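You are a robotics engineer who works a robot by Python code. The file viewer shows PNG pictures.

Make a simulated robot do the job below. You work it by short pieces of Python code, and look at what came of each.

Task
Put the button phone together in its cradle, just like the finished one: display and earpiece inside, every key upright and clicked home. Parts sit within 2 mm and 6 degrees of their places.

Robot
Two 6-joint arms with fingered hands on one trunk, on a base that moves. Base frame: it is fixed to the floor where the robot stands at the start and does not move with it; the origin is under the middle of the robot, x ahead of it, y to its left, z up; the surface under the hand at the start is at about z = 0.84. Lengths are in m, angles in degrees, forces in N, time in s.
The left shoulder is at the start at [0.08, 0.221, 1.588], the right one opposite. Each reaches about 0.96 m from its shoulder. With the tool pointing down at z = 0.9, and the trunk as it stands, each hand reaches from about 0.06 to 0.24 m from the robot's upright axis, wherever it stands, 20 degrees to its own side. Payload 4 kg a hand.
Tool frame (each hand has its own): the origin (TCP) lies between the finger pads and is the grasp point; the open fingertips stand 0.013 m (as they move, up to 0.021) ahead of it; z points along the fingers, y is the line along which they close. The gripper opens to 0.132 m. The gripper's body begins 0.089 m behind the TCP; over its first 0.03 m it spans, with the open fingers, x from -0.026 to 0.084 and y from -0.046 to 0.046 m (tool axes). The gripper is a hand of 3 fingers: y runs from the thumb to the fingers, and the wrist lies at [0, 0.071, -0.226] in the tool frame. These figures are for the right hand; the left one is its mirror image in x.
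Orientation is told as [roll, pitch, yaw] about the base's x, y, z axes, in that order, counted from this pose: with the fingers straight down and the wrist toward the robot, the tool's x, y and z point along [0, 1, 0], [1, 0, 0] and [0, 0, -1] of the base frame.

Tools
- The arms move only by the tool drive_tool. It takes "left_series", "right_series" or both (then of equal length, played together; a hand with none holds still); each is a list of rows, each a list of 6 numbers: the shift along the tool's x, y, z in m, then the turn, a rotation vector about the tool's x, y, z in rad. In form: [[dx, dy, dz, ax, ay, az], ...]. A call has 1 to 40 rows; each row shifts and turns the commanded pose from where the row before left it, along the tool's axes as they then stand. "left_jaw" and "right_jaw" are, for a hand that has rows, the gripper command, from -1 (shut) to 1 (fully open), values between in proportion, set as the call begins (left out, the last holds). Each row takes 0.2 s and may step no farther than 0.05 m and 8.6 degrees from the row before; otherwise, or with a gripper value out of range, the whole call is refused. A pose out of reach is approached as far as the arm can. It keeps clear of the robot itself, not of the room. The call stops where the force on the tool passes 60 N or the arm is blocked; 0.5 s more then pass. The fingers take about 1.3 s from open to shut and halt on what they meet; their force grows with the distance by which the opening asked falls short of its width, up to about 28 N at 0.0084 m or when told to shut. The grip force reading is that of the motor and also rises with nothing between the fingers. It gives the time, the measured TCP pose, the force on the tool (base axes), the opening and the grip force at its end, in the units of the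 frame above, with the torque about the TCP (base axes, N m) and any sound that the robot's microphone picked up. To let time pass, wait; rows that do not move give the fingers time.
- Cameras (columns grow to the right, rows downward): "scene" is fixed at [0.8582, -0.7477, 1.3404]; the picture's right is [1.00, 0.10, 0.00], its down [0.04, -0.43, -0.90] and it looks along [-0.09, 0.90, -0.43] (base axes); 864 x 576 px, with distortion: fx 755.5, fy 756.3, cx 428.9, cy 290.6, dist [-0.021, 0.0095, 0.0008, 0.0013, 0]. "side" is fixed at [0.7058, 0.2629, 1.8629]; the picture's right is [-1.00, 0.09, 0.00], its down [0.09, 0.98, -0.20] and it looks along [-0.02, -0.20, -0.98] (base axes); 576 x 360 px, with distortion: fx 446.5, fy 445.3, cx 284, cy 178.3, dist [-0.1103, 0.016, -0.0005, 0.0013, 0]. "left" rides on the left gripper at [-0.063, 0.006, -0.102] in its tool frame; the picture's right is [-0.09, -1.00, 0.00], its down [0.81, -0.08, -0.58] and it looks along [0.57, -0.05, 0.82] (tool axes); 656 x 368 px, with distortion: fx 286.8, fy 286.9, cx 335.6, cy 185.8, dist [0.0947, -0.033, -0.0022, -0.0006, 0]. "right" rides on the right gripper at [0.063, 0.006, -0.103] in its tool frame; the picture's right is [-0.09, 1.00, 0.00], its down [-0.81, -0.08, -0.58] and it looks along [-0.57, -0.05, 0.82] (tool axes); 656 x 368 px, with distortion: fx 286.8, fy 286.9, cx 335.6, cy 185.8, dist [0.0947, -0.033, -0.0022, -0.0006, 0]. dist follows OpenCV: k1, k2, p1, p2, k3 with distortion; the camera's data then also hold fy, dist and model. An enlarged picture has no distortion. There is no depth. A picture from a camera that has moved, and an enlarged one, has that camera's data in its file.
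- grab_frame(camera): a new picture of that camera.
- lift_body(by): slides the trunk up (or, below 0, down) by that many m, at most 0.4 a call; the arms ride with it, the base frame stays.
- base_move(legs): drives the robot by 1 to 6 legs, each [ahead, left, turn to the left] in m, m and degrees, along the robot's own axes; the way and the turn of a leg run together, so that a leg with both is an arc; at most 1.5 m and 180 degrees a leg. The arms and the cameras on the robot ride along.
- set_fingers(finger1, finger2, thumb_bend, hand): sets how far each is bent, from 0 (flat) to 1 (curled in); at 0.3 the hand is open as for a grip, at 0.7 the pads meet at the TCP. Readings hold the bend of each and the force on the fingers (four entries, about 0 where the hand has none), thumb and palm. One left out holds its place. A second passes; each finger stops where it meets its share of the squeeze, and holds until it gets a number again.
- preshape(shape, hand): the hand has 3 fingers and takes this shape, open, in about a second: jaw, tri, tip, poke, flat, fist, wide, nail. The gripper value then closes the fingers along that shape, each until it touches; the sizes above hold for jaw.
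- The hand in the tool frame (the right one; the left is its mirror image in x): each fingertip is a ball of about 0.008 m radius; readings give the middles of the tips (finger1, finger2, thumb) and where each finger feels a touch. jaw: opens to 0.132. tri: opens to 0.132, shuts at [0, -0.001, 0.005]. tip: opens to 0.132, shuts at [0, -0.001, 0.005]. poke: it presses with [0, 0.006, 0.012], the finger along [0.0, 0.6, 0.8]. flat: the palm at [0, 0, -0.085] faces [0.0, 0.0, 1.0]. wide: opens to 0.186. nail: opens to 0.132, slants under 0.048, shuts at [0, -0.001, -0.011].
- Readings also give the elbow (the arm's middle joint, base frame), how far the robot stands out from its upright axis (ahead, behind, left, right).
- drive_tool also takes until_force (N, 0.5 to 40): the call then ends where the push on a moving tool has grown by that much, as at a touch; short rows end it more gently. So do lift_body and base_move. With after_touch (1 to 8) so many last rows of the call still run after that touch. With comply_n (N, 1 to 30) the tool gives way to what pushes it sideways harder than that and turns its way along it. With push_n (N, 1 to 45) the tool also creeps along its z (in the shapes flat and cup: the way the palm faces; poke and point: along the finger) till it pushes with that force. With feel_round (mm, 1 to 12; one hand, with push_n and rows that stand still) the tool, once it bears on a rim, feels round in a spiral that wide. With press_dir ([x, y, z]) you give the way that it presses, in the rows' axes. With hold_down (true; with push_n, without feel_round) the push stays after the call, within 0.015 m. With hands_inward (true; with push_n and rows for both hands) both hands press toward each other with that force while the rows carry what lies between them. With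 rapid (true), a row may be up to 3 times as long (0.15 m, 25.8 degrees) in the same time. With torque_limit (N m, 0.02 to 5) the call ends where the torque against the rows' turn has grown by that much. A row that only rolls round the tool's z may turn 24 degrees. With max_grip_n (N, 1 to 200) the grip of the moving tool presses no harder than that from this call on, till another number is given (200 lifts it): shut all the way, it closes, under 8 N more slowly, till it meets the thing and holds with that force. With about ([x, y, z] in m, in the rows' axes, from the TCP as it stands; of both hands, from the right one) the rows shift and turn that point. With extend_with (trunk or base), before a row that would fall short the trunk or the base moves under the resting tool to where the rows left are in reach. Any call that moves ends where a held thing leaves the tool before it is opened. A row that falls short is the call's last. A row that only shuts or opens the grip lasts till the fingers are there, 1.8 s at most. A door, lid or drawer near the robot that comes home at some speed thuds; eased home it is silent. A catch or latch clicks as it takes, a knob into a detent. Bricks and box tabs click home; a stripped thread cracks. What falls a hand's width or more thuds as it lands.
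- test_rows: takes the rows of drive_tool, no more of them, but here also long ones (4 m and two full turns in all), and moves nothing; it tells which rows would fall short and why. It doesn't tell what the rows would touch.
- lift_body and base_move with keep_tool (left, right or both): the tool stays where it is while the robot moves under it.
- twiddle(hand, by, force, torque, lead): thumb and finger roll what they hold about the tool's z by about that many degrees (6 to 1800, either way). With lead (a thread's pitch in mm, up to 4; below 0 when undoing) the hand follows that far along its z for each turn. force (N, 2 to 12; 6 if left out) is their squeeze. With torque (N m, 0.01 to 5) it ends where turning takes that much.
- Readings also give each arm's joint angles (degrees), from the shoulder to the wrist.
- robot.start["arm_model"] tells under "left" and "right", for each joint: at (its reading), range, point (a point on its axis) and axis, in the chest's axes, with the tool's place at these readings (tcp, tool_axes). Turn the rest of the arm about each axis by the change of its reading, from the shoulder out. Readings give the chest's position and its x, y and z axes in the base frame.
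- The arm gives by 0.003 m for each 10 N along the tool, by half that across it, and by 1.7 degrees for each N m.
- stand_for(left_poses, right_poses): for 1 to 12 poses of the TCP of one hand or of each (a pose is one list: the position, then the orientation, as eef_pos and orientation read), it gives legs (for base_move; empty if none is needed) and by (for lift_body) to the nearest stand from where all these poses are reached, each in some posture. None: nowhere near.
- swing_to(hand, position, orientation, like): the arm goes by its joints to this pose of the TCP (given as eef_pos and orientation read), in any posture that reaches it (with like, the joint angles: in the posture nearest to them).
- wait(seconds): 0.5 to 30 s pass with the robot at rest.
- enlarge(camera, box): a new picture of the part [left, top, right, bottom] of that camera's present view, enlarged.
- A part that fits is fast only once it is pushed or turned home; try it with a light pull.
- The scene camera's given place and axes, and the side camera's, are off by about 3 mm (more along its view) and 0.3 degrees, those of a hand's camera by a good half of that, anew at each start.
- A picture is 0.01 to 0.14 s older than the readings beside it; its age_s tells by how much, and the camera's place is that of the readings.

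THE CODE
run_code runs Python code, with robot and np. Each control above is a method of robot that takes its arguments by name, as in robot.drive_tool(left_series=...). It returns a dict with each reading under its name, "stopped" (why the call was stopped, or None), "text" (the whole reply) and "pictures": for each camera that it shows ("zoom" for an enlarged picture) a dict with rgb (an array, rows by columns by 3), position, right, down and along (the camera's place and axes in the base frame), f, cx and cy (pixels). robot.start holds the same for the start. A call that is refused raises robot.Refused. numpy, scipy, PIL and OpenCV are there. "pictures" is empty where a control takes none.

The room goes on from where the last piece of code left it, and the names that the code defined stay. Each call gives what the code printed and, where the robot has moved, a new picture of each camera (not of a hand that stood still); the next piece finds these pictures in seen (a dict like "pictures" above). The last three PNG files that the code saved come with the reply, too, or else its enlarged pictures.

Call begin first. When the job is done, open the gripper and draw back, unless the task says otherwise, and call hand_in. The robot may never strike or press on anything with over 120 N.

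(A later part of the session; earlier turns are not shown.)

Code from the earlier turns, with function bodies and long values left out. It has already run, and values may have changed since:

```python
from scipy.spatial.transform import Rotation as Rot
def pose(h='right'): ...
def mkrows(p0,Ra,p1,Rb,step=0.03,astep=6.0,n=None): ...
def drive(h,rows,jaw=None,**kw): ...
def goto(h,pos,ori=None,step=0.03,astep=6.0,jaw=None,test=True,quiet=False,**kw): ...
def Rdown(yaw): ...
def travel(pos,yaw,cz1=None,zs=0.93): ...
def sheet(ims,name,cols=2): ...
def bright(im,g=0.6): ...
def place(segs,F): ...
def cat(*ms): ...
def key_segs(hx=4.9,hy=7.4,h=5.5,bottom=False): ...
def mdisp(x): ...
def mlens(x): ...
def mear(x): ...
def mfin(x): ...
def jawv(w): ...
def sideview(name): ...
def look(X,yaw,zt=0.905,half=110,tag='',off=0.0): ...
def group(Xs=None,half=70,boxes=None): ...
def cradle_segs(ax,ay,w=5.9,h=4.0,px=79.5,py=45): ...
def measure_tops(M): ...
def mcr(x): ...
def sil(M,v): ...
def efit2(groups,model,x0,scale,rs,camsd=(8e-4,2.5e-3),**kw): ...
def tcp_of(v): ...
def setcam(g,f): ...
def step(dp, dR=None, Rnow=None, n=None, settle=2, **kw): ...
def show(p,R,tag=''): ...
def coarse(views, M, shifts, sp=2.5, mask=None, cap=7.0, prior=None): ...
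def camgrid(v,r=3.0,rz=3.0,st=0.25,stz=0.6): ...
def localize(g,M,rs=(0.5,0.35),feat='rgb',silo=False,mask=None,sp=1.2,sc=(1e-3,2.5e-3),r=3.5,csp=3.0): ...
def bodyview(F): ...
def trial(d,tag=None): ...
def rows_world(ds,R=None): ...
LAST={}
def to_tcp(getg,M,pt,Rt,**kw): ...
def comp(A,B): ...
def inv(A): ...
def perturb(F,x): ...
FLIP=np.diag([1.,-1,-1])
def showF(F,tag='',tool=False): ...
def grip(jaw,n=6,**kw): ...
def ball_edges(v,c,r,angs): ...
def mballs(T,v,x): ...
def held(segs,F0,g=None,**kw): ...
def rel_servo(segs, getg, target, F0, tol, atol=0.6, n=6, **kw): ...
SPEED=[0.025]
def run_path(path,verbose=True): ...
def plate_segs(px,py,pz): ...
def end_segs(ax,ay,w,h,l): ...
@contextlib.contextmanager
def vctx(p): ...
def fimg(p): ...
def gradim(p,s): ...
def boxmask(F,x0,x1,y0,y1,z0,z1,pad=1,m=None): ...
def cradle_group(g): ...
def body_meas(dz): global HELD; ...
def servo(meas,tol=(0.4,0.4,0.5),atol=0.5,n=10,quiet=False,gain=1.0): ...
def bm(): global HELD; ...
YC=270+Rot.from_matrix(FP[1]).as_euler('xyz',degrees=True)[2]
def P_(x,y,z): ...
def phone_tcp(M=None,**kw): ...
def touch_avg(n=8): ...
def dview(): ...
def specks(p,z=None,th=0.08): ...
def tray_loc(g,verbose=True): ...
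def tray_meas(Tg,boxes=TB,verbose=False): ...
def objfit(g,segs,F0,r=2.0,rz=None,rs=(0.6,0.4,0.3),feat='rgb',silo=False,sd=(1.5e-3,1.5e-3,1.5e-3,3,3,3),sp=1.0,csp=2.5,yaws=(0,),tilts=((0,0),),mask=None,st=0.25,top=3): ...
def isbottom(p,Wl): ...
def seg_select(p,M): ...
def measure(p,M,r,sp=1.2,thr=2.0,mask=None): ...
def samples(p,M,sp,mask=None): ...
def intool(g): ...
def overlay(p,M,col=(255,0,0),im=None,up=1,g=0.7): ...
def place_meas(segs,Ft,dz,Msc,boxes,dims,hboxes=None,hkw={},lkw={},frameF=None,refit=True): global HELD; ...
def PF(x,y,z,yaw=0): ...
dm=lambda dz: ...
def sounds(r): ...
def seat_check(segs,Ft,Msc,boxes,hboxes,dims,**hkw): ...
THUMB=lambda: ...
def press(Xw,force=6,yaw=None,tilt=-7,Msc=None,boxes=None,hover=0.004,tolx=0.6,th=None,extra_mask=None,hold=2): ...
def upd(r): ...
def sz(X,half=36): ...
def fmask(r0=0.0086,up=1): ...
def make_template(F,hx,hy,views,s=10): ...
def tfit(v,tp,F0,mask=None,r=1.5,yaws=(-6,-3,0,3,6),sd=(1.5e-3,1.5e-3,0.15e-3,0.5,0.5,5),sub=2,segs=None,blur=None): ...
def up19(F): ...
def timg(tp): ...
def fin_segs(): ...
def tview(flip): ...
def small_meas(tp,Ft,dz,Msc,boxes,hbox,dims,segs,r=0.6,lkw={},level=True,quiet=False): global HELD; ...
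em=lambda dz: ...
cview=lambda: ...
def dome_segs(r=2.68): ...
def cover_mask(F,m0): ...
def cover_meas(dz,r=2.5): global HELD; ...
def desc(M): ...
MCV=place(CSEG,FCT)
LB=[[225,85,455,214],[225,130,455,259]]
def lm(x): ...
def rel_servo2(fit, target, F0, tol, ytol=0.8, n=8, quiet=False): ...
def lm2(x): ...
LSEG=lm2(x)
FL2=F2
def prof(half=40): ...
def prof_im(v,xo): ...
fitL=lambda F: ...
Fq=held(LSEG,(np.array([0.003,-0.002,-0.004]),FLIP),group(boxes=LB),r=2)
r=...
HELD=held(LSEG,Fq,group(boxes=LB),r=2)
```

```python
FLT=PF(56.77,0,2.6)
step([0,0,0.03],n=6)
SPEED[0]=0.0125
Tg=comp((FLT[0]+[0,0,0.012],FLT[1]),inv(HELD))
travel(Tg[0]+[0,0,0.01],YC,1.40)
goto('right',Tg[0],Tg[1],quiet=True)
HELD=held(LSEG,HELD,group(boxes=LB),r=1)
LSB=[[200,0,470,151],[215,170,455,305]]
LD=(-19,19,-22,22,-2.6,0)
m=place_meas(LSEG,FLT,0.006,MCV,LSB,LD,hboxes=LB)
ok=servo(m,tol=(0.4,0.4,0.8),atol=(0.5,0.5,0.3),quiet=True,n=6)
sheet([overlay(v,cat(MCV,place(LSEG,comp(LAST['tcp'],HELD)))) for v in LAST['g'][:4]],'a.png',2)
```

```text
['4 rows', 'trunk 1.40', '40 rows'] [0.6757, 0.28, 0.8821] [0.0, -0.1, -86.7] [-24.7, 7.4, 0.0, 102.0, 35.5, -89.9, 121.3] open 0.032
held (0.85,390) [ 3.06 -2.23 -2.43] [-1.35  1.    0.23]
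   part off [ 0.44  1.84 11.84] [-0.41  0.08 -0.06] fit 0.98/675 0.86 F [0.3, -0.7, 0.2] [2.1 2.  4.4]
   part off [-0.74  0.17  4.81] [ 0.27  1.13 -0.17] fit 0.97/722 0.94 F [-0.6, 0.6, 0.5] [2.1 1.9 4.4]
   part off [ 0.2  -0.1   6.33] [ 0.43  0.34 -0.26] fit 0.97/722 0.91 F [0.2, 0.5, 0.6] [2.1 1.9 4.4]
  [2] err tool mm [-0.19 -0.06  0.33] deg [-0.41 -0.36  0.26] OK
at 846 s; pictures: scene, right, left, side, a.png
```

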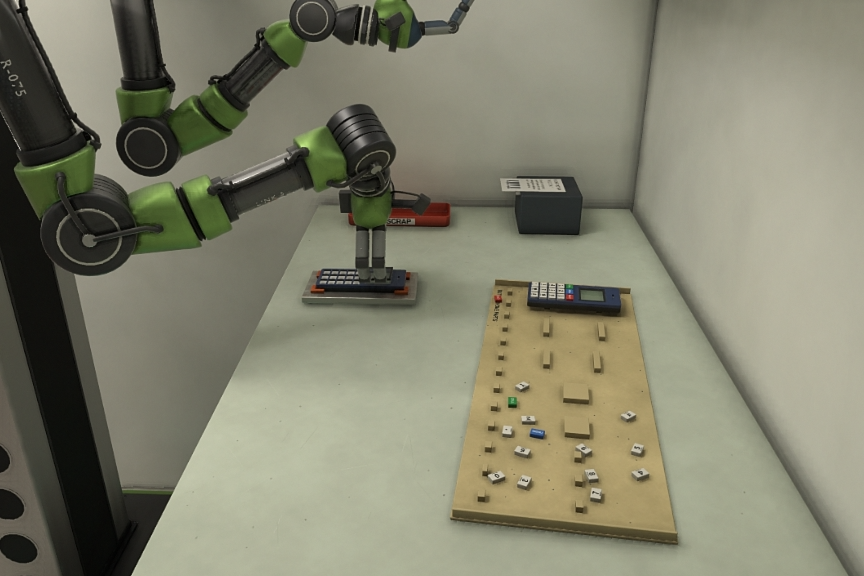

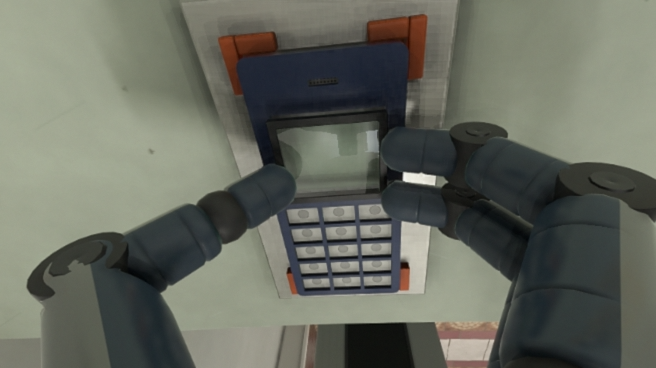

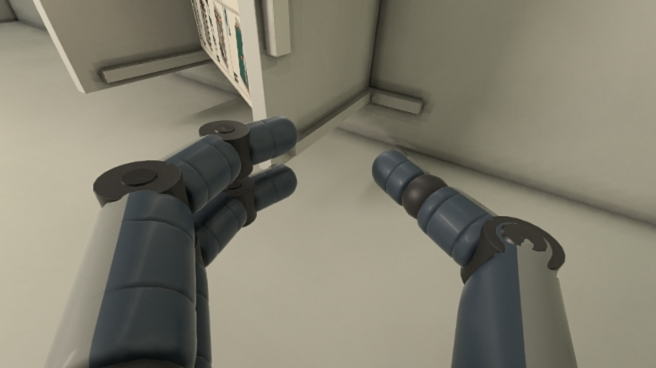

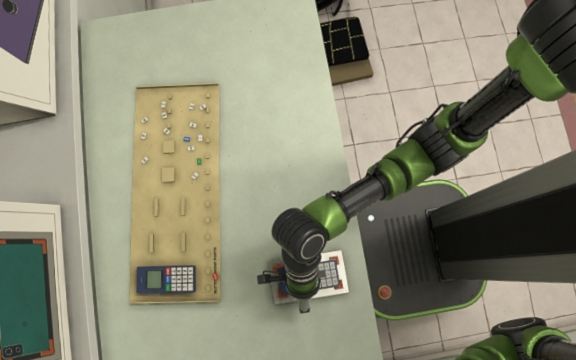

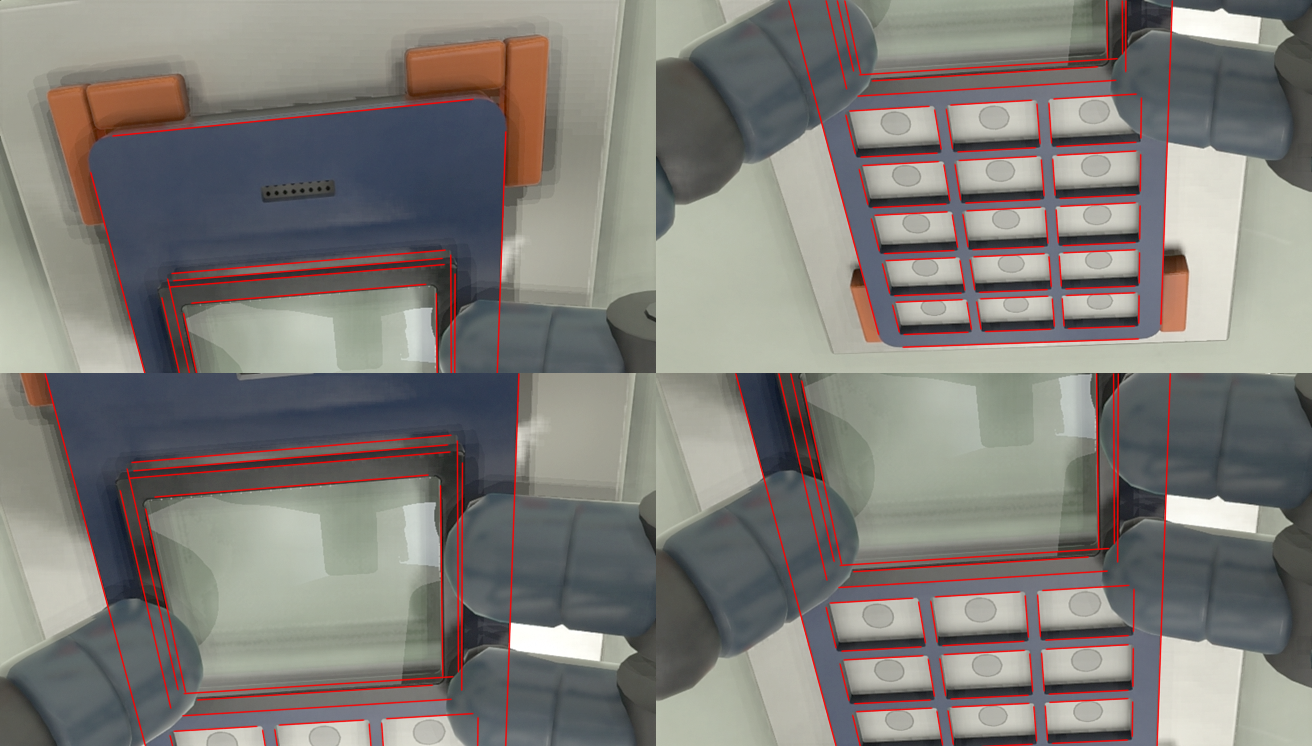

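```python
showF(HELD,'now',True)
def Ftool(t,e): return (np.array(t)/1000,Rot.from_euler('xyz',e,degrees=True).as_matrix()@FLIP)
H0=Ftool([3.0,-2.2,-2.48],[-1.2,0.92,0.22]);showF(H0,'H0',True)
HELD=H0
m=place_meas(LSEG,FLT,0.0036,MCV,LSB,LD,hboxes=LB,refit=False)
ok=servo(m,tol=(0.15,0.15,0.5),atol=(0.5,0.5,0.2),quiet=True,n=12)
g=LAST['g'];Fw=comp(LAST['tcp'],HELD)
Hn,i1=objfit(intool(g[2:]),LSEG,HELD,mask=fmask(),r=0,rs=(0.3,0.2),sd=(0.3e-3,0.3e-3,0.1e-3,0.2,0.2,0.5));showF(Hn,'refit',True)
sheet([bright(v['rgb'],0.5) for v in g[2:4]]+[bright(sz(P_(57,0,3),36),0.6)],'a.png',2)
```

```text
now [ 2.71 -2.1  -1.67] [-1.    2.12 -0.01]
H0 [ 3.   -2.2  -2.48] [-1.2  -0.92 -0.22]
   part off [ 0.47 -0.02  7.15] [ 0.24 -2.69 -0.54] fit 0.97/722 -1.00 F [0.2, 0.5, 0.6] [2.1 1.9 4.4]
   part off [-0.37 -0.08  3.61] [ 0.1  -0.67 -0.15] fit 0.97/718 -1.00 F [-1.1, 0.0, 1.0] [2.  2.  4.4]
   part off [ 0.48 -0.48  3.26] [ 0.07 -0.09 -0.18] fit 0.97/686 -1.00 F [0.4, 0.2, -0.2] [2.2 1.9 4.4]
   part off [0.17 0.17 3.94] [ 0.08 -0.12 -0.17] fit 0.96/687 -1.00 F [-0.3, -0.2, 0.7] [2.1 2.  4.5]
   part off [-0.03  0.01  3.74] [ 0.04 -0.07  0.34] fit 0.97/690 -1.00 F [-0.1, -0.7, 0.4] [2.1 2.1 4.4]
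   part off [-0.15  0.54  4.1 ] [ 0.02 -0.02 -0.16] fit 0.97/713 -1.00 F [-0.1, 0.4, -0.3] [2.2 2.  4.2]
   part off [-0.25 -0.39  3.18] [ 0.   -0.02 -0.14] fit 0.97/693 -1.00 F [-1.1, 0.2, 0.0] [2.2 2.  4.4]
   part off [0.46 0.01 3.61] [ 0.01 -0.02 -0.15] fit 0.97/686 -1.00 F [-0.2, -0.1, -0.4] [2.1 2.  4.5]
   part off [-0.76  0.07  3.65] [-0.01  0.04  0.35] fit 0.97/721 -1.00 F [-0.4, 0.1, -0.3] [2.2 2.  4.3]
   part off [ 0.95 -0.01  3.57] [-0.01  0.04  0.34] fit 0.98/686 -1.00 F [-0.4, 0.0, -0.6] [2.  2.  4.4]
   part off [-0.11 -0.55  4.08] [-0.   -0.4  -0.16] fit 0.98/714 -1.00 F [-0.7, 0.0, -0.4] [2.1 2.  4.4]
   part off [-0.2  -0.25  3.28] [-0.07  0.18 -0.17] fit 0.98/690 -1.00 F [-0.7, 0.1, 0.4] [2.1 2.  4.4]
  [11] err tool mm [ 0.21 -0.25 -0.31] deg [ 0.08 -0.17  0.17] 
refit [ 3.1  -2.24 -2.59] [-1.56  0.48 -0.03]
at 855 s; pictures: scene, right, side, a.png
```

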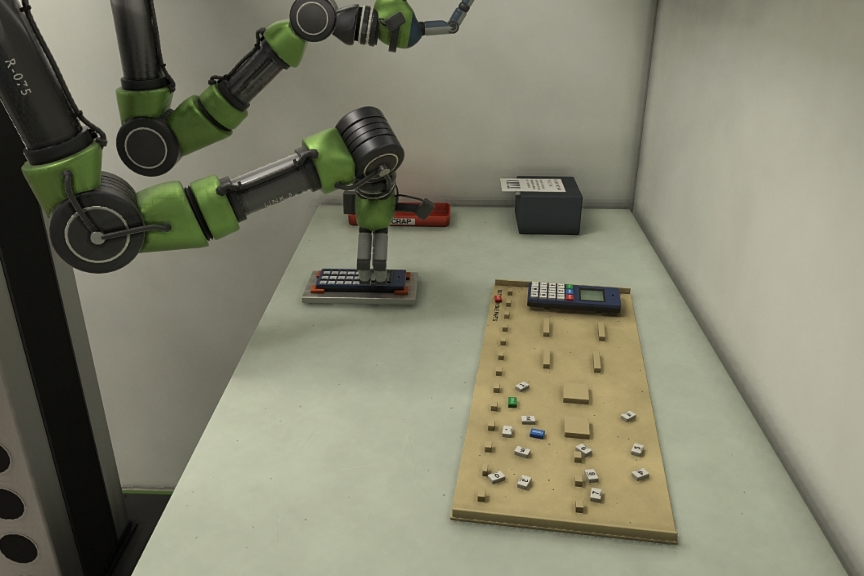

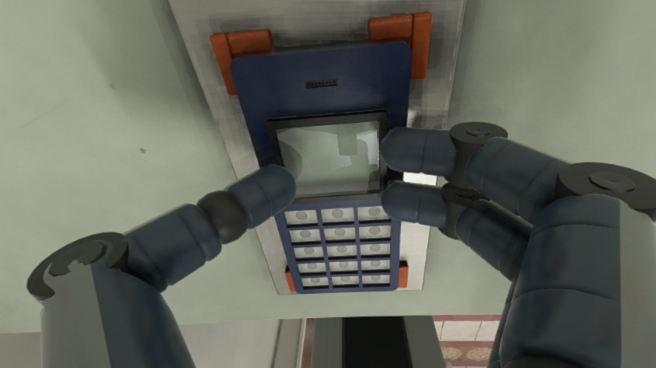

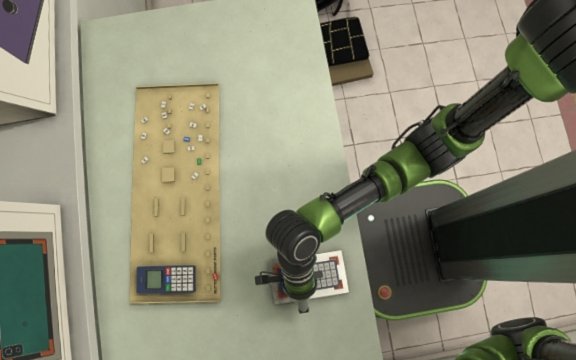

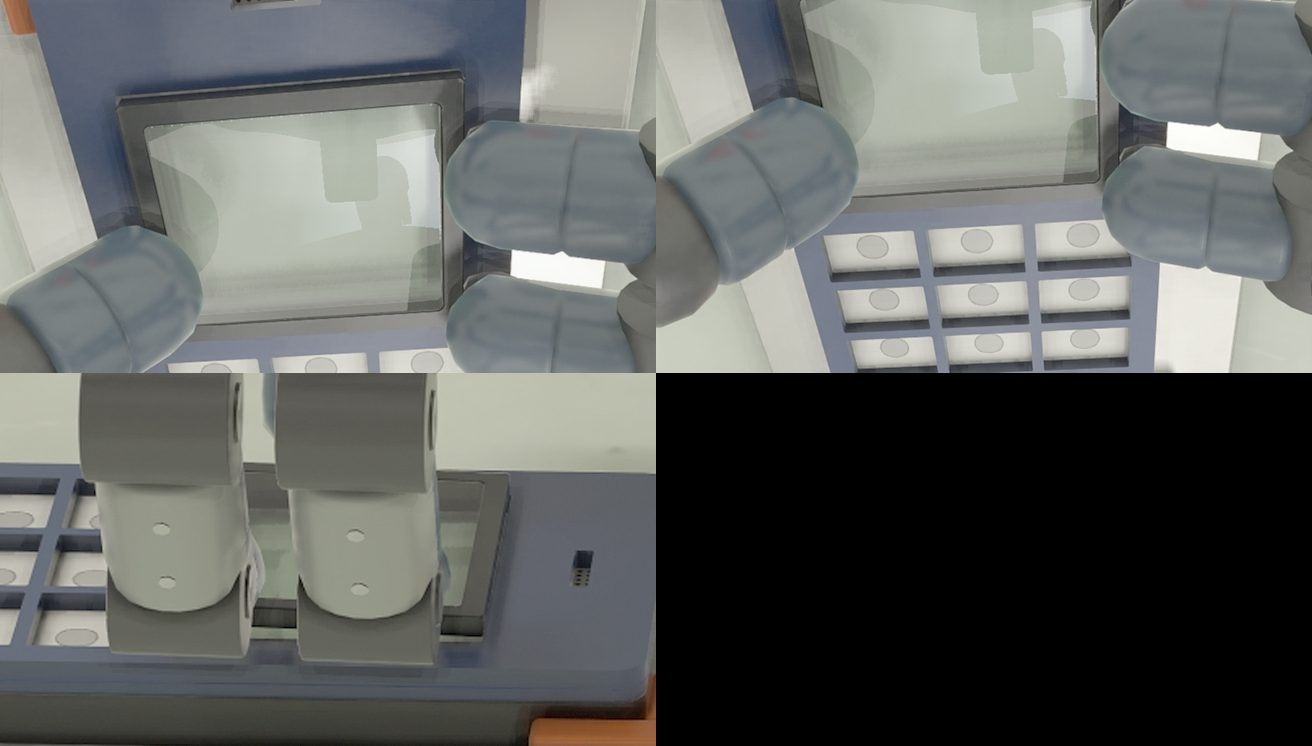

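```python
def Ftool(t,e): return (np.array(t)/1000,FLIP@Rot.from_euler('xyz',e,degrees=True).as_matrix())
HELD=Ftool([3.03,-2.21,-2.5],[-1.3,0.85,0.12]);showF(HELD,'H0',True)
m=place_meas(LSEG,FLT,0.0065,MCV,LSB,LD,hboxes=[],refit=False)
dp,dR,R=m();step(dp,dR,R)
m()
print('up-down 3mm')
for i in range(7):
    drive('right',[[0,0,-0.003,0,0,0],[0]*6,[0,0,0.0015,0,0,0],[0,0,0.0015,0,0,0],[0]*6,[0]*6]);m()
print('zero rows')
for i in range(3):
    drive('right',[[0]*6]*3);m()
```

```text
H0 [ 3.03 -2.21 -2.5 ] [-1.3   0.85  0.12]
   part off [-0.17 -0.24  3.3 ] [-0.17  1.94  0.21] fit 0.98/686 -1.00 F [-0.7, 0.1, 0.4] [2.1 2.  4.4]
   part off [-0.09  0.28  7.02] [ 0.39 -0.02  0.25] fit 0.98/723 -1.00 F [0.1, -0.8, -0.2] [2.  2.1 4.3]
up-down 3mm
   part off [0.07 0.02 6.38] [0.38 0.02 0.22] fit 0.98/722 -1.00 F [0.1, 0.2, 0.7] [2.  2.  4.4]
   part off [-0.06 -0.29  7.  ] [0.38 0.02 0.21] fit 0.97/721 -1.00 F [-0.4, 0.5, 0.5] [2.1 2.1 4.4]
   part off [-0.29 -0.27  6.11] [0.37 0.03 0.23] fit 0.97/722 -1.00 F [-0.3, -0.1, -0.6] [2.3 2.3 4.7]
   part off [-0.4  -0.47  6.87] [0.39 0.01 0.22] fit 0.98/722 -1.00 F [0.1, 0.6, -0.6] [2.3 2.6 5. ]
   part off [-0.64 -0.46  6.99] [0.39 0.01 0.23] fit 0.98/722 -1.00 F [0.8, 0.4, 0.0] [1.8 2.8 4.9]
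   part off [0.06 0.57 6.  ] [0.38 0.03 0.23] fit 0.98/720 -1.00 F [0.4, 0.2, 0.8] [1.8 3.  4.9]
   part off [-1.09  0.37  6.79] [0.38 0.   0.22] fit 0.98/719 -1.00 F [-0.6, -1.0, 0.4] [2.4 2.7 5.4]
zero rows
   part off [-1.1   0.33  6.73] [0.37 0.01 0.22] fit 0.98/719 -1.00 F [-0.3, 0.4, -0.5] [2.4 2.5 5.4]
   part off [-1.07  0.34  6.76] [0.38 0.01 0.22] fit 0.98/721 -1.00 F [0.7, 0.3, 0.0] [2.5 2.3 5.1]
   part off [-1.08  0.35  6.75] [0.38 0.01 0.22] fit 0.98/721 -1.00 F [-0.3, -0.2, 0.1] [2.4 2.3 5.1]
at 866 s; pictures: scene, right, side, 1902_zoom.png, 1905_zoom.png, 1906_zoom.png
```

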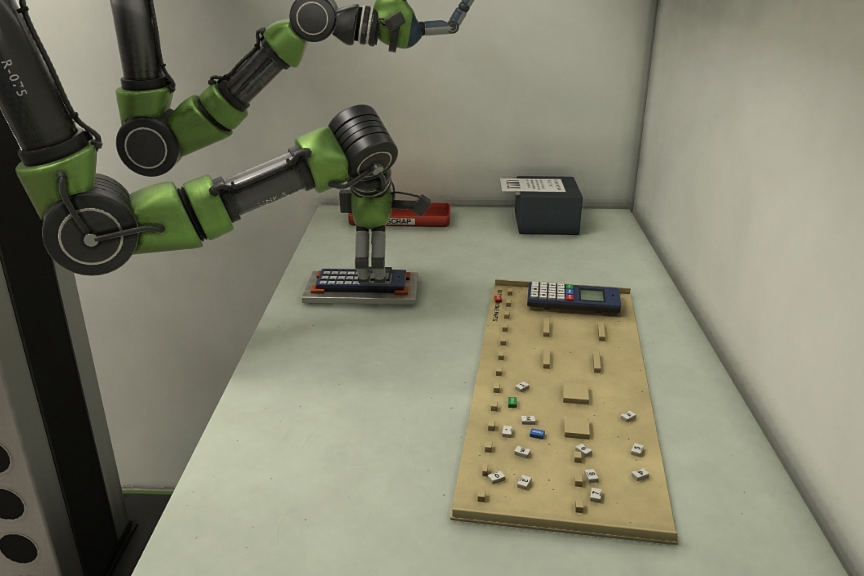

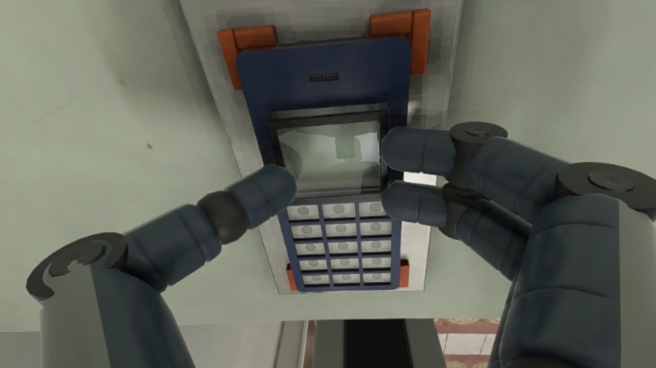

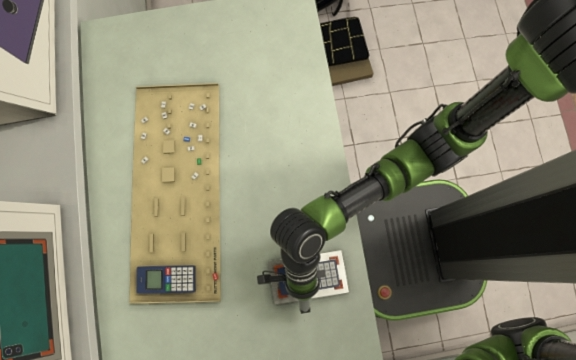

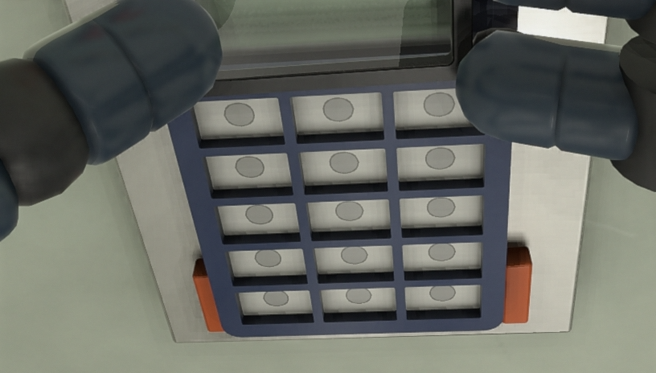

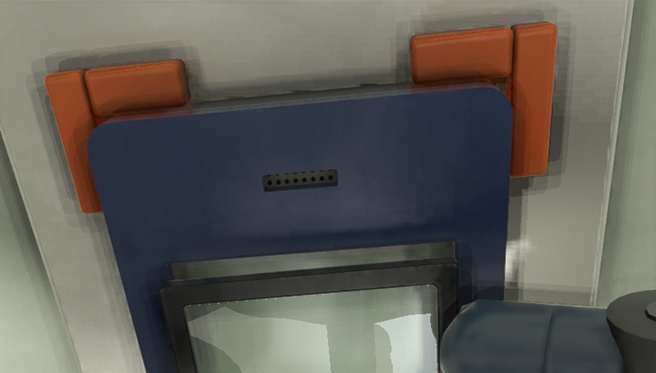

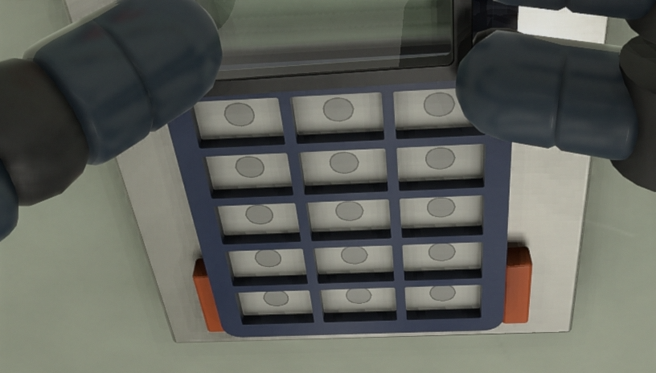

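```python
def servo3(meas,tol=(0.15,0.15,0.6),atol=(0.6,0.6,0.25),n=25,verbose=False):
    # landing error is drawn anew for each move: aim the mean, repeat until a draw is good
    atol=np.broadcast_to(atol,3);ep=None;k=0;er=None;kr=0;turned=True
    for i in range(n):
        dp,dR,R=meas();rv=np.degrees(Rot.from_matrix(dR).as_rotvec());dt=dp*1000;dl=R.T@dt
        okp=(np.abs(dl)<np.array(tol)).all();okr=(np.abs(rv)<atol).all()
        if verbose or (okp and okr) or i==n-1: print('  [%d] err tool mm'%i,dl.round(2),'deg',rv.round(2),'OK' if okp and okr else '')
        if okp and okr: return True
        if i==n-1: break
        if k==0 or np.abs(dt).max()>1.6: k=1;ep=dt
        else: k+=1;ep=dt/min(k,4)
        if okr: er=np.zeros(3)
        else:
            if kr==0 or np.abs(rv).max()>1.2: kr=1;er=rv
            else: kr+=1;er=rv/min(kr,3)
        rows=mkrows(np.zeros(3),R,ep/1000,Rot.from_rotvec(np.radians(er)).as_matrix()@R,0.004,2,None)
        if np.linalg.norm(ep)<0.5:
            rows=[[0,0,-0.0005,0,0,0]]+rows+[[0,0,0.0005,0,0,0]]
        r=drive('right',rows+[[0]*6]*2)
        if r['stopped']: print(r['stopped']);return False
    return False
Hn,i1=objfit(intool(group(boxes=LB)),LSEG,HELD,mask=fmask(),r=0,rs=(0.4,0.3,0.2),sd=(0.3e-3,0.3e-3,0.03e-3,0.1,0.1,0.5));showF(Hn,'refit',True)
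HELD=Hn
m=place_meas(LSEG,FLT,0.0038,MCV,LSB,LD,hboxes=[],refit=False)
ok=servo3(m,tol=(0.13,0.13,0.6),atol=(0.6,0.6,0.2),n=30)
```

```text
refit [ 3.11 -2.02 -2.55] [-1.    1.39  0.29]
   part off [-1.    0.16  6.8 ] [0.67 0.54 0.41] fit 0.98/711 -1.00 F [-0.3, -0.2, 0.1] [2.4 2.3 5.1]
   part off [0.32 0.2  3.86] [-0.41  0.01 -0.24] fit 0.98/689 -1.00 F [-0.1, -0.3, -0.2] [2.5 2.3 5.1]
   part off [0.29 0.34 3.62] [ 0.04  0.05 -0.22] fit 0.98/687 -1.00 F [-0.5, 0.7, 0.0] [2.5 2.3 5.1]
   part off [ 0.22 -0.3   3.99] [ 0.04  0.05 -0.22] fit 0.98/689 -1.00 F [0.0, 0.5, 0.2] [2.5 2.3 5. ]
   part off [ 0.23 -0.29  3.99] [ 0.04  0.06 -0.22] fit 0.98/689 -1.00 F [-0.6, -0.6, 0.3] [2.6 1.8 4.7]
   part off [ 0.12 -0.61  3.8 ] [ 0.04  0.05 -0.23] fit 0.97/689 -1.00 F [0.1, -0.5, -0.1] [2.5 1.9 4.7]
   part off [ 0.79 -0.56  3.35] [-0.    0.13  0.3 ] fit 0.98/687 -1.00 F [-0.1, -0.3, -0.8] [2.7 1.9 4.7]
   part off [ 0.55 -0.56  3.73] [0.   0.12 0.28] fit 0.97/687 -1.00 F [0.7, 0.3, -0.3] [2.6 1.9 4.7]
   part off [ 0.48 -0.16  4.1 ] [0.02 0.11 0.28] fit 0.98/686 -1.00 F [-0.2, -0.3, -0.4] [2.5 1.9 4.7]
   part off [-0.1  -0.42  4.15] [ 0.01 -0.37 -0.22] fit 0.97/718 -1.00 F [0.3, 0.3, 0.4] [2.8 1.8 4.7]
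   part off [-0.23  0.13  3.94] [ 0.01 -0.35 -0.23] fit 0.97/719 -1.00 F [0.8, 0.2, 0.7] [2.7 1.8 4.9]
   part off [-0.58 -0.17  3.75] [-0.04  0.22  0.3 ] fit 0.98/722 -1.00 F [-0.1, 0.7, 0.0] [2.8 1.8 4.8]
   part off [ 0.37 -0.47  4.07] [-0.08 -0.06 -0.12] fit 0.98/685 -1.00 F [-0.1, -0.5, 0.5] [2.7 1.9 4.8]
   part off [-0.68 -0.07  3.57] [-0.07 -0.06 -0.11] fit 0.98/722 -1.00 F [1.0, -0.2, -0.4] [2.7 1.8 4.7]
   part off [0.26 0.33 3.91] [-0.07 -0.04 -0.11] fit 0.97/687 -1.00 F [-0.2, 0.7, -0.7] [2.6 1.9 4.8]
   part off [0.23 0.32 3.9 ] [-0.08 -0.05 -0.11] fit 0.97/688 -1.00 F [0.6, 0.1, 0.2] [2.3 1.9 4.5]
   part off [0.22 0.31 3.9 ] [-0.08 -0.04 -0.1 ] fit 0.97/688 -1.00 F [-0.1, -1.6, 0.0] [2.3 2.  4.5]
   part off [0.23 0.32 3.9 ] [-0.08 -0.05 -0.11] fit 0.98/688 -1.00 F [-0.6, -0.2, 0.1] [2.3 2.  4.5]
   part off [0.23 0.32 3.9 ] [-0.08 -0.05 -0.11] fit 0.98/688 -1.00 F [1.1, 0.4, 0.1] [2.3 1.9 4.4]
   part off [ 0.17 -0.35  4.31] [-0.08 -0.06 -0.1 ] fit 0.99/697 -1.00 F [0.2, -1.2, 0.3] [2.3 2.  4.5]
   part off [0.07 0.22 3.85] [-0.07 -0.05 -0.11] fit 0.97/692 -1.00 F [-0.2, 0.6, 0.1] [2.3 2.  4.5]
   part off [-0.03  0.19  3.8 ] [-0.07 -0.04 -0.11] fit 0.97/700 -1.00 F [-0.5, 0.2, -0.3] [2.2 1.9 4.5]
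   part off [-0.02  0.19  3.81] [-0.07 -0.05 -0.11] fit 0.98/701 -1.00 F [-0.1, -0.1, -0.3] [2.3 1.9 4.5]
   part off [-0.03 -0.41  3.21] [-0.08 -0.05 -0.1 ] fit 0.98/689 -1.00 F [-0.1, 0.2, -0.1] [2.3 1.9 4.5]
   part off [-0.25 -0.51  3.14] [-0.07 -0.06 -0.1 ] fit 0.97/697 -1.00 F [-0.3, 0.2, 0.0] [2.2 2.  4.4]
   part off [0.54 0.05 3.66] [-0.08 -0.04 -0.1 ] fit 0.98/687 -1.00 F [-0.7, 0.2, -0.2] [2.3 1.9 4.5]
   part off [0.51 0.03 3.65] [-0.09 -0.04 -0.1 ] fit 0.98/687 -1.00 F [0.0, -0.4, 0.4] [2.3 1.8 4.5]
   part off [ 0.42 -0.2   3.37] [-0.09 -0.02 -0.1 ] fit 0.98/688 -1.00 F [0.0, 0.4, 0.2] [2.4 2.  4.4]
   part off [0.35 0.15 3.85] [-0.07 -0.05 -0.1 ] fit 0.97/686 -1.00 F [0.1, 0.7, -1.0] [2.2 1.9 4.5]
   part off [0.32 0.11 3.79] [-0.08 -0.04 -0.1 ] fit 0.97/685 -1.00 F [-0.1, 0.4, -0.2] [2.3 1.8 4.5]
  [29] err tool mm [-0.32  0.12 -0.02] deg [0.07 0.04 0.1 ]
at 898 s; pictures: scene, right, side, 2025_zoom.png, 2028_zoom.png, 2029_zoom.png
```

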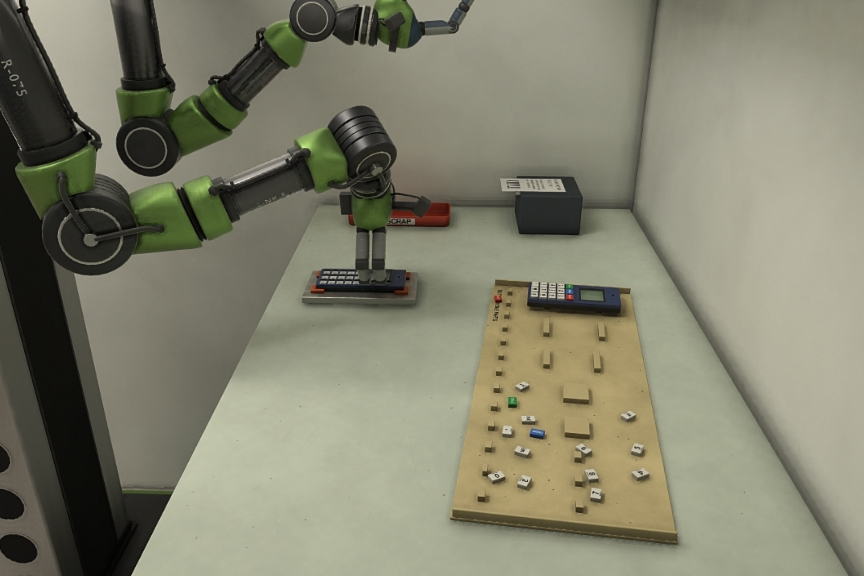

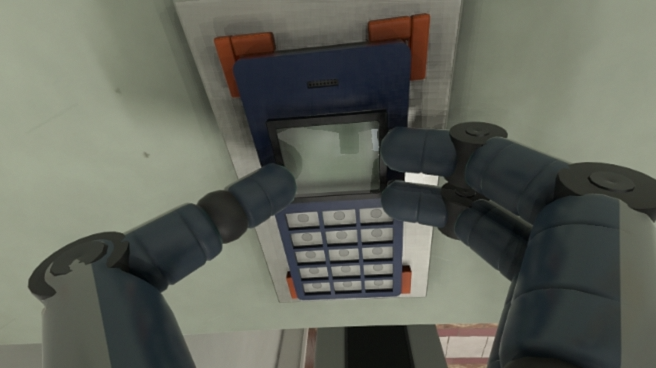

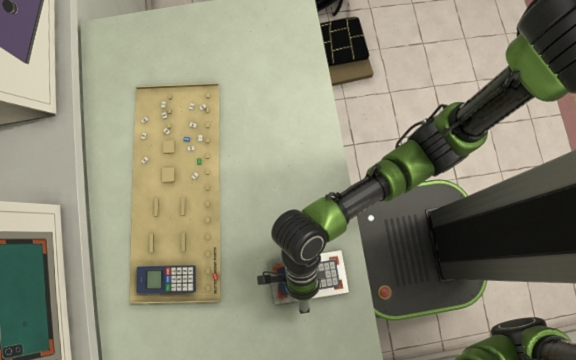

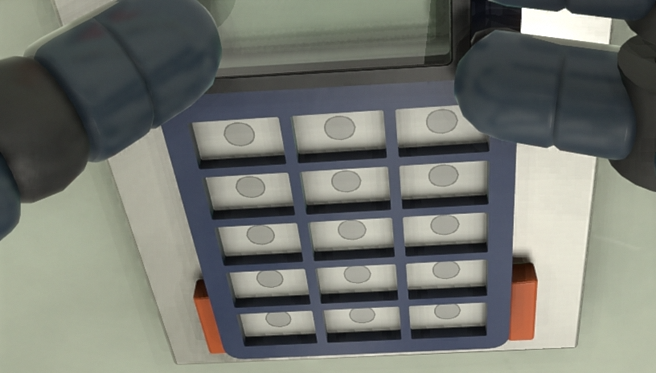

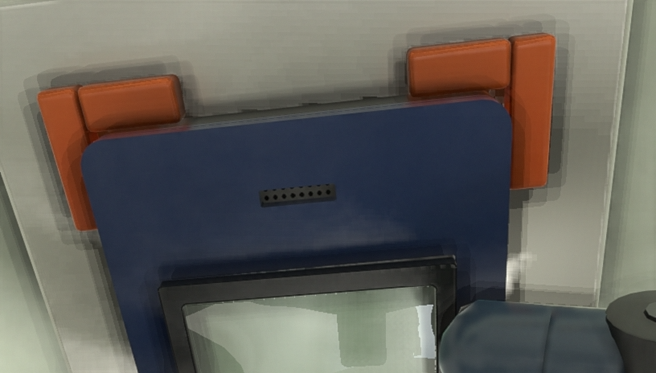

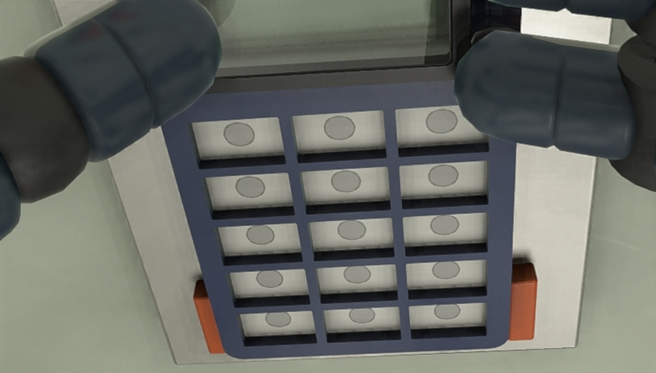

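```python
def servo3(meas,tol=(0.15,0.15,0.6),atol=(0.6,0.6,0.3),n=25,verbose=False,lift=0.0015,kmax=6):
    # landing error is drawn anew for each move: aim the mean, repeat until a draw is good
    atol=np.broadcast_to(atol,3);k=0;kr=0
    for i in range(n):
        dp,dR,R=meas();rv=np.degrees(Rot.from_matrix(dR).as_rotvec());dt=dp*1000;dl=R.T@dt
        okp=(np.abs(dl)<np.array(tol)).all();okr=(np.abs(rv)<atol).all()
        if verbose or (okp and okr) or i==n-1: print('  [%d] err tool mm'%i,dl.round(2),'deg',rv.round(2),'OK' if okp and okr else '')
        if okp and okr: return True
        if i==n-1: break
        if k==0 or np.abs(dt).max()>1.6: k=1;ep=dt
        else: k+=1;ep=dt/min(k,kmax)
        if okr: er=np.zeros(3)
        else:
            if kr==0 or np.abs(rv).max()>1.2: kr=1;er=rv
            else: kr+=1;er=rv/min(kr,2)
        up=np.array([0,0,lift]);Rb=Rot.from_rotvec(np.radians(er)).as_matrix()@R
        rows=mkrows(np.zeros(3),R,up,R,0.004,2,1)+mkrows(up,R,up+[ep[0]/1000,ep[1]/1000,0],Rb,0.004,2,None)+mkrows(np.zeros(3),Rb,np.array([0,0,ep[2]/1000-lift]),Rb,0.003,2,None)
        r=drive('right',rows+[[0]*6]*2)
        if r['stopped']: print(r['stopped']);return False
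    return False
Hn,i1=objfit(intool(group(boxes=LB)),LSEG,HELD,mask=fmask(),r=0,rs=(0.4,0.3,0.2),sd=(0.3e-3,0.3e-3,0.03e-3,0.1,0.1,0.5));showF(Hn,'refit',True)
HELD=Hn
m=place_meas(LSEG,FLT,0.0028,MCV,LSB,LD,hboxes=LB,refit=True,hkw=dict(rs=(0.3,0.2),sd=(0.3e-3,0.3e-3,0.005e-3,0.02,0.02,0.3)))
ok=servo3(m,tol=(0.17,0.17,0.55),atol=(0.8,0.8,0.25),n=30);showF(HELD,'held',True)
```

```text
refit [ 3.18 -1.93 -2.43] [-1.33  0.83  0.02]
   part off [0.39 0.02 3.68] [-0.41 -0.61 -0.38] fit 0.98/685 0.87 F [-0.1, 0.4, -0.2] [2.3 1.8 4.5]
   part off [-0.24  0.48  2.99] [ 0.05 -0.    0.1 ] fit 0.98/687 0.94 F [-0.3, -0.8, -0.3] [2.4 1.8 4.4]
   part off [-0.61 -0.47  2.85] [ 0.03 -0.04  0.04] fit 0.98/711 0.87 F [-0.3, 0.8, 0.3] [2.4 1.9 4.5]
   part off [-0.82 -0.66  3.46] [ 0.02 -0.09  0.07] fit 0.98/721 0.80 F [-0.5, 0.4, 0.8] [2.4 2.  4.6]
   part off [-0.04  0.14  3.  ] [ 0.01 -0.06  0.11] fit 0.98/687 0.92 F [-0.1, -0.6, -0.8] [2.4 1.9 4.5]
  [4] err tool mm [0.03 0.14 0.2 ] deg [-0.02  0.06 -0.11] OK
held [ 3.18 -1.94 -2.42] [-1.38  0.77  0.02]
at 903 s; pictures: scene, side, 2060_zoom.png, 2061_zoom.png, 2062_zoom.png
```

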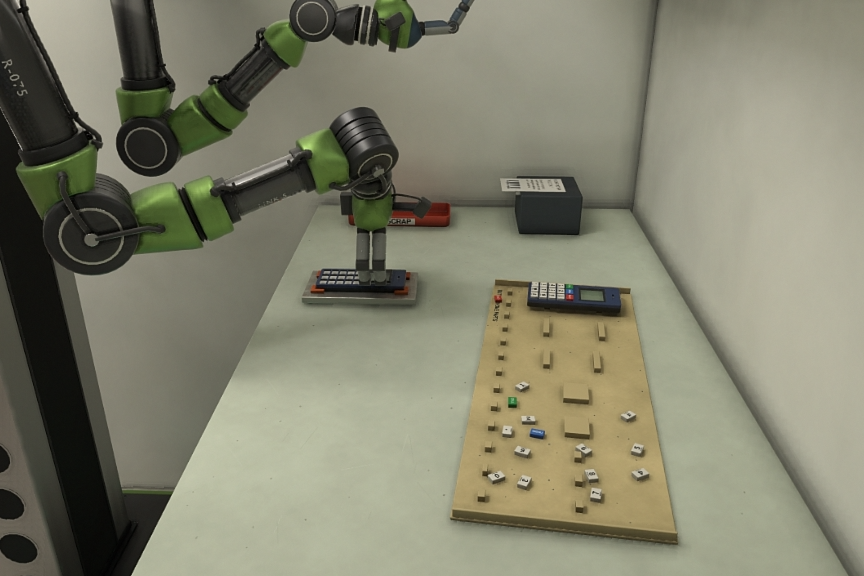

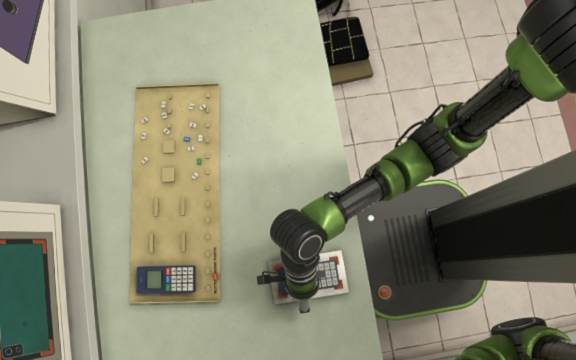

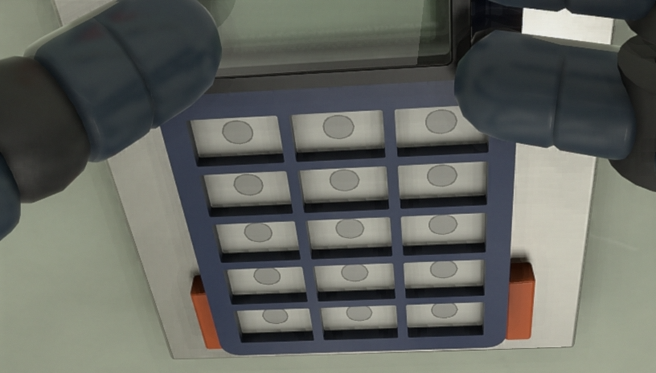

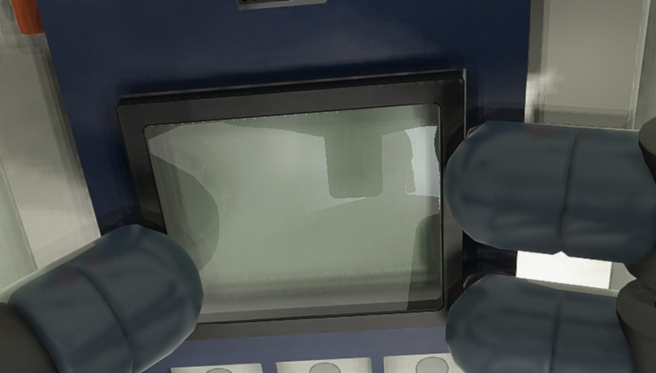

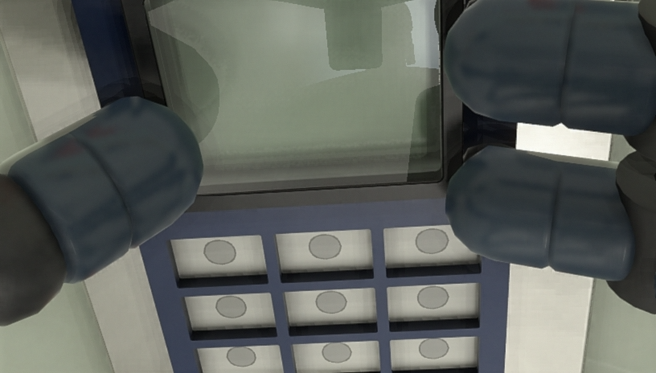

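```python
r=drive('right',[[0]*6]*5,push_n=1.0,press_dir=(pose()[1].T@[0,0,-1.]).tolist());print(r['right_force'],r['stopped'])
m();showF(HELD,'held',True)
sheet([bright(v['rgb'],0.5) for v in LAST['g'][2:4]]+[bright(sz(P_(57,0,3),36),0.6)],'a.png',2)
```

```text
[1.0, 0.0, -0.2] None
   part off [-0.29  0.31  1.44] [-0.01 -0.04  0.73] fit 0.98/689 0.69 F [1.0, 0.0, -0.2] [1.7 2.7 4.7]
held [ 3.22 -1.8  -2.42] [-1.37  0.8   0.59]
at 904 s; pictures: scene, side, a.png
```

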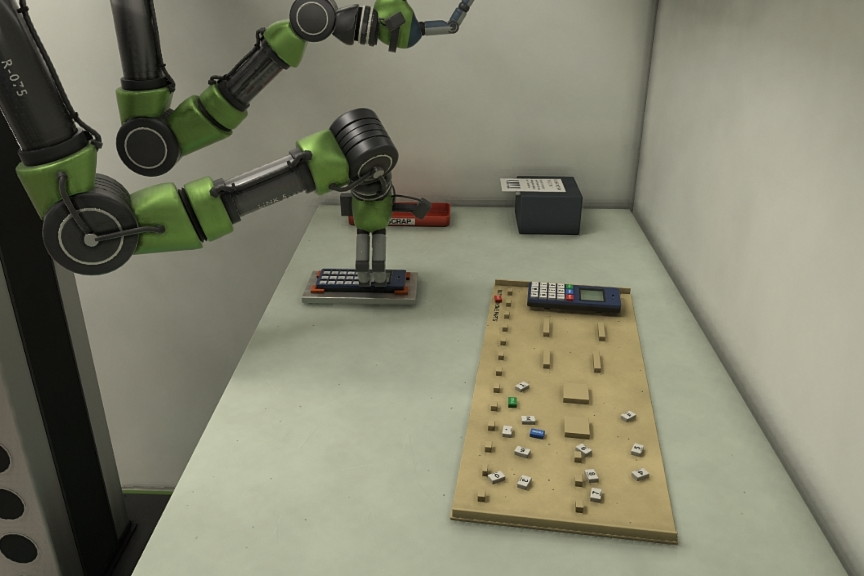

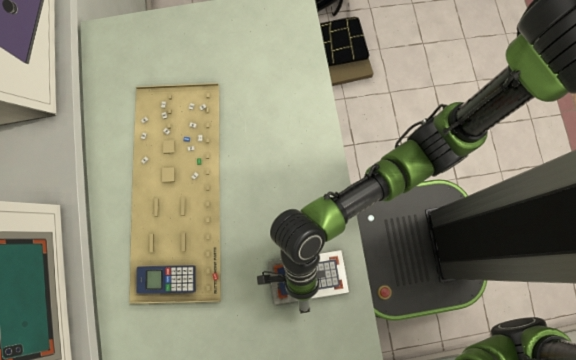

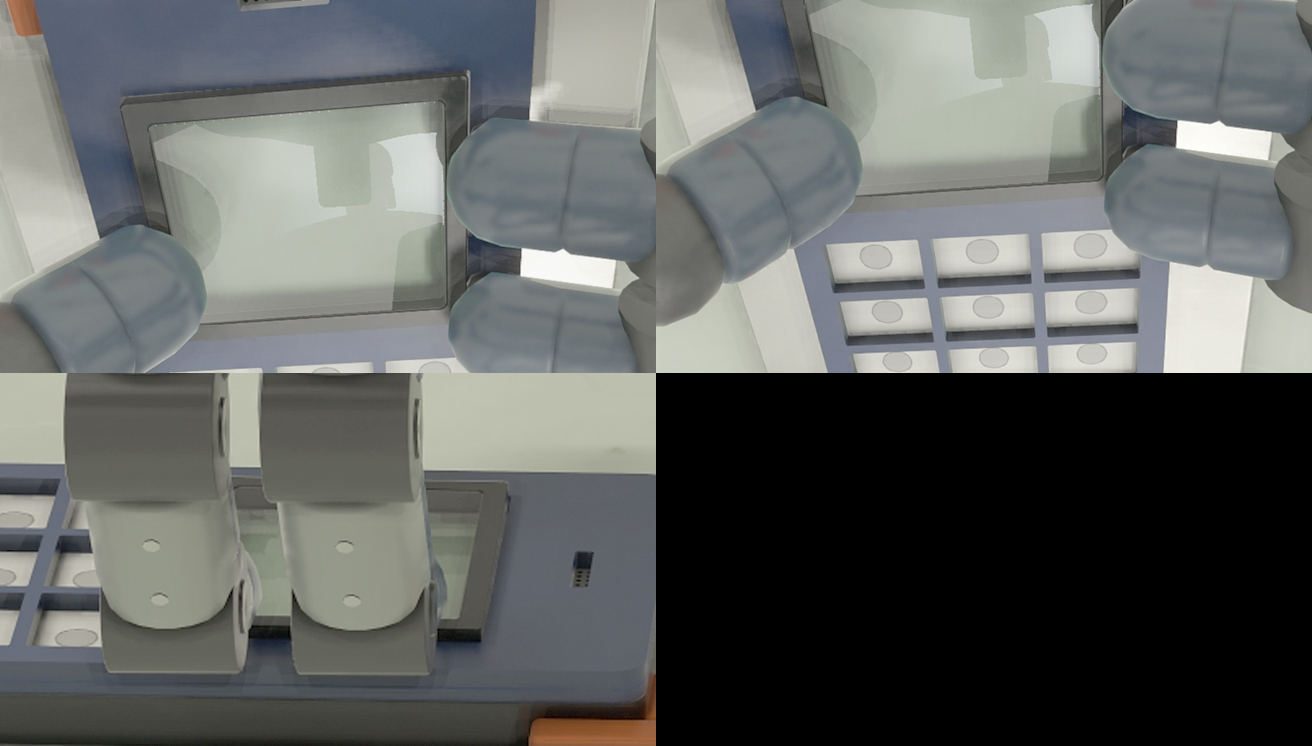

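```python
r=grip(jawv(0.038),6)
step([0,0,0.02],n=5)
goto('right',pose()[0]+[0.008,0,0],Rdown(YC),quiet=True)
g=group([P_(57,0,2.6)],110);localize(g,MCV,mask=fmask())
sheet([bright(g[0]['rgb'],0.5),bright(sz(P_(57,0,3),36),0.6)],'a.png',2)
```

```text
grip: open 0.0378 gf 0.1 [0.4, 0.5, 0.1, 0.0, 0.1, 0.0] F [-0.1, 0.0, 1.2] [[0.0119, 0.0277, -0.0098], [-0.0121, 0.0272, -0.0105], [0.0, -0.0278, -0.0118]] None
at 909 s; pictures: scene, right, side, a.png
```

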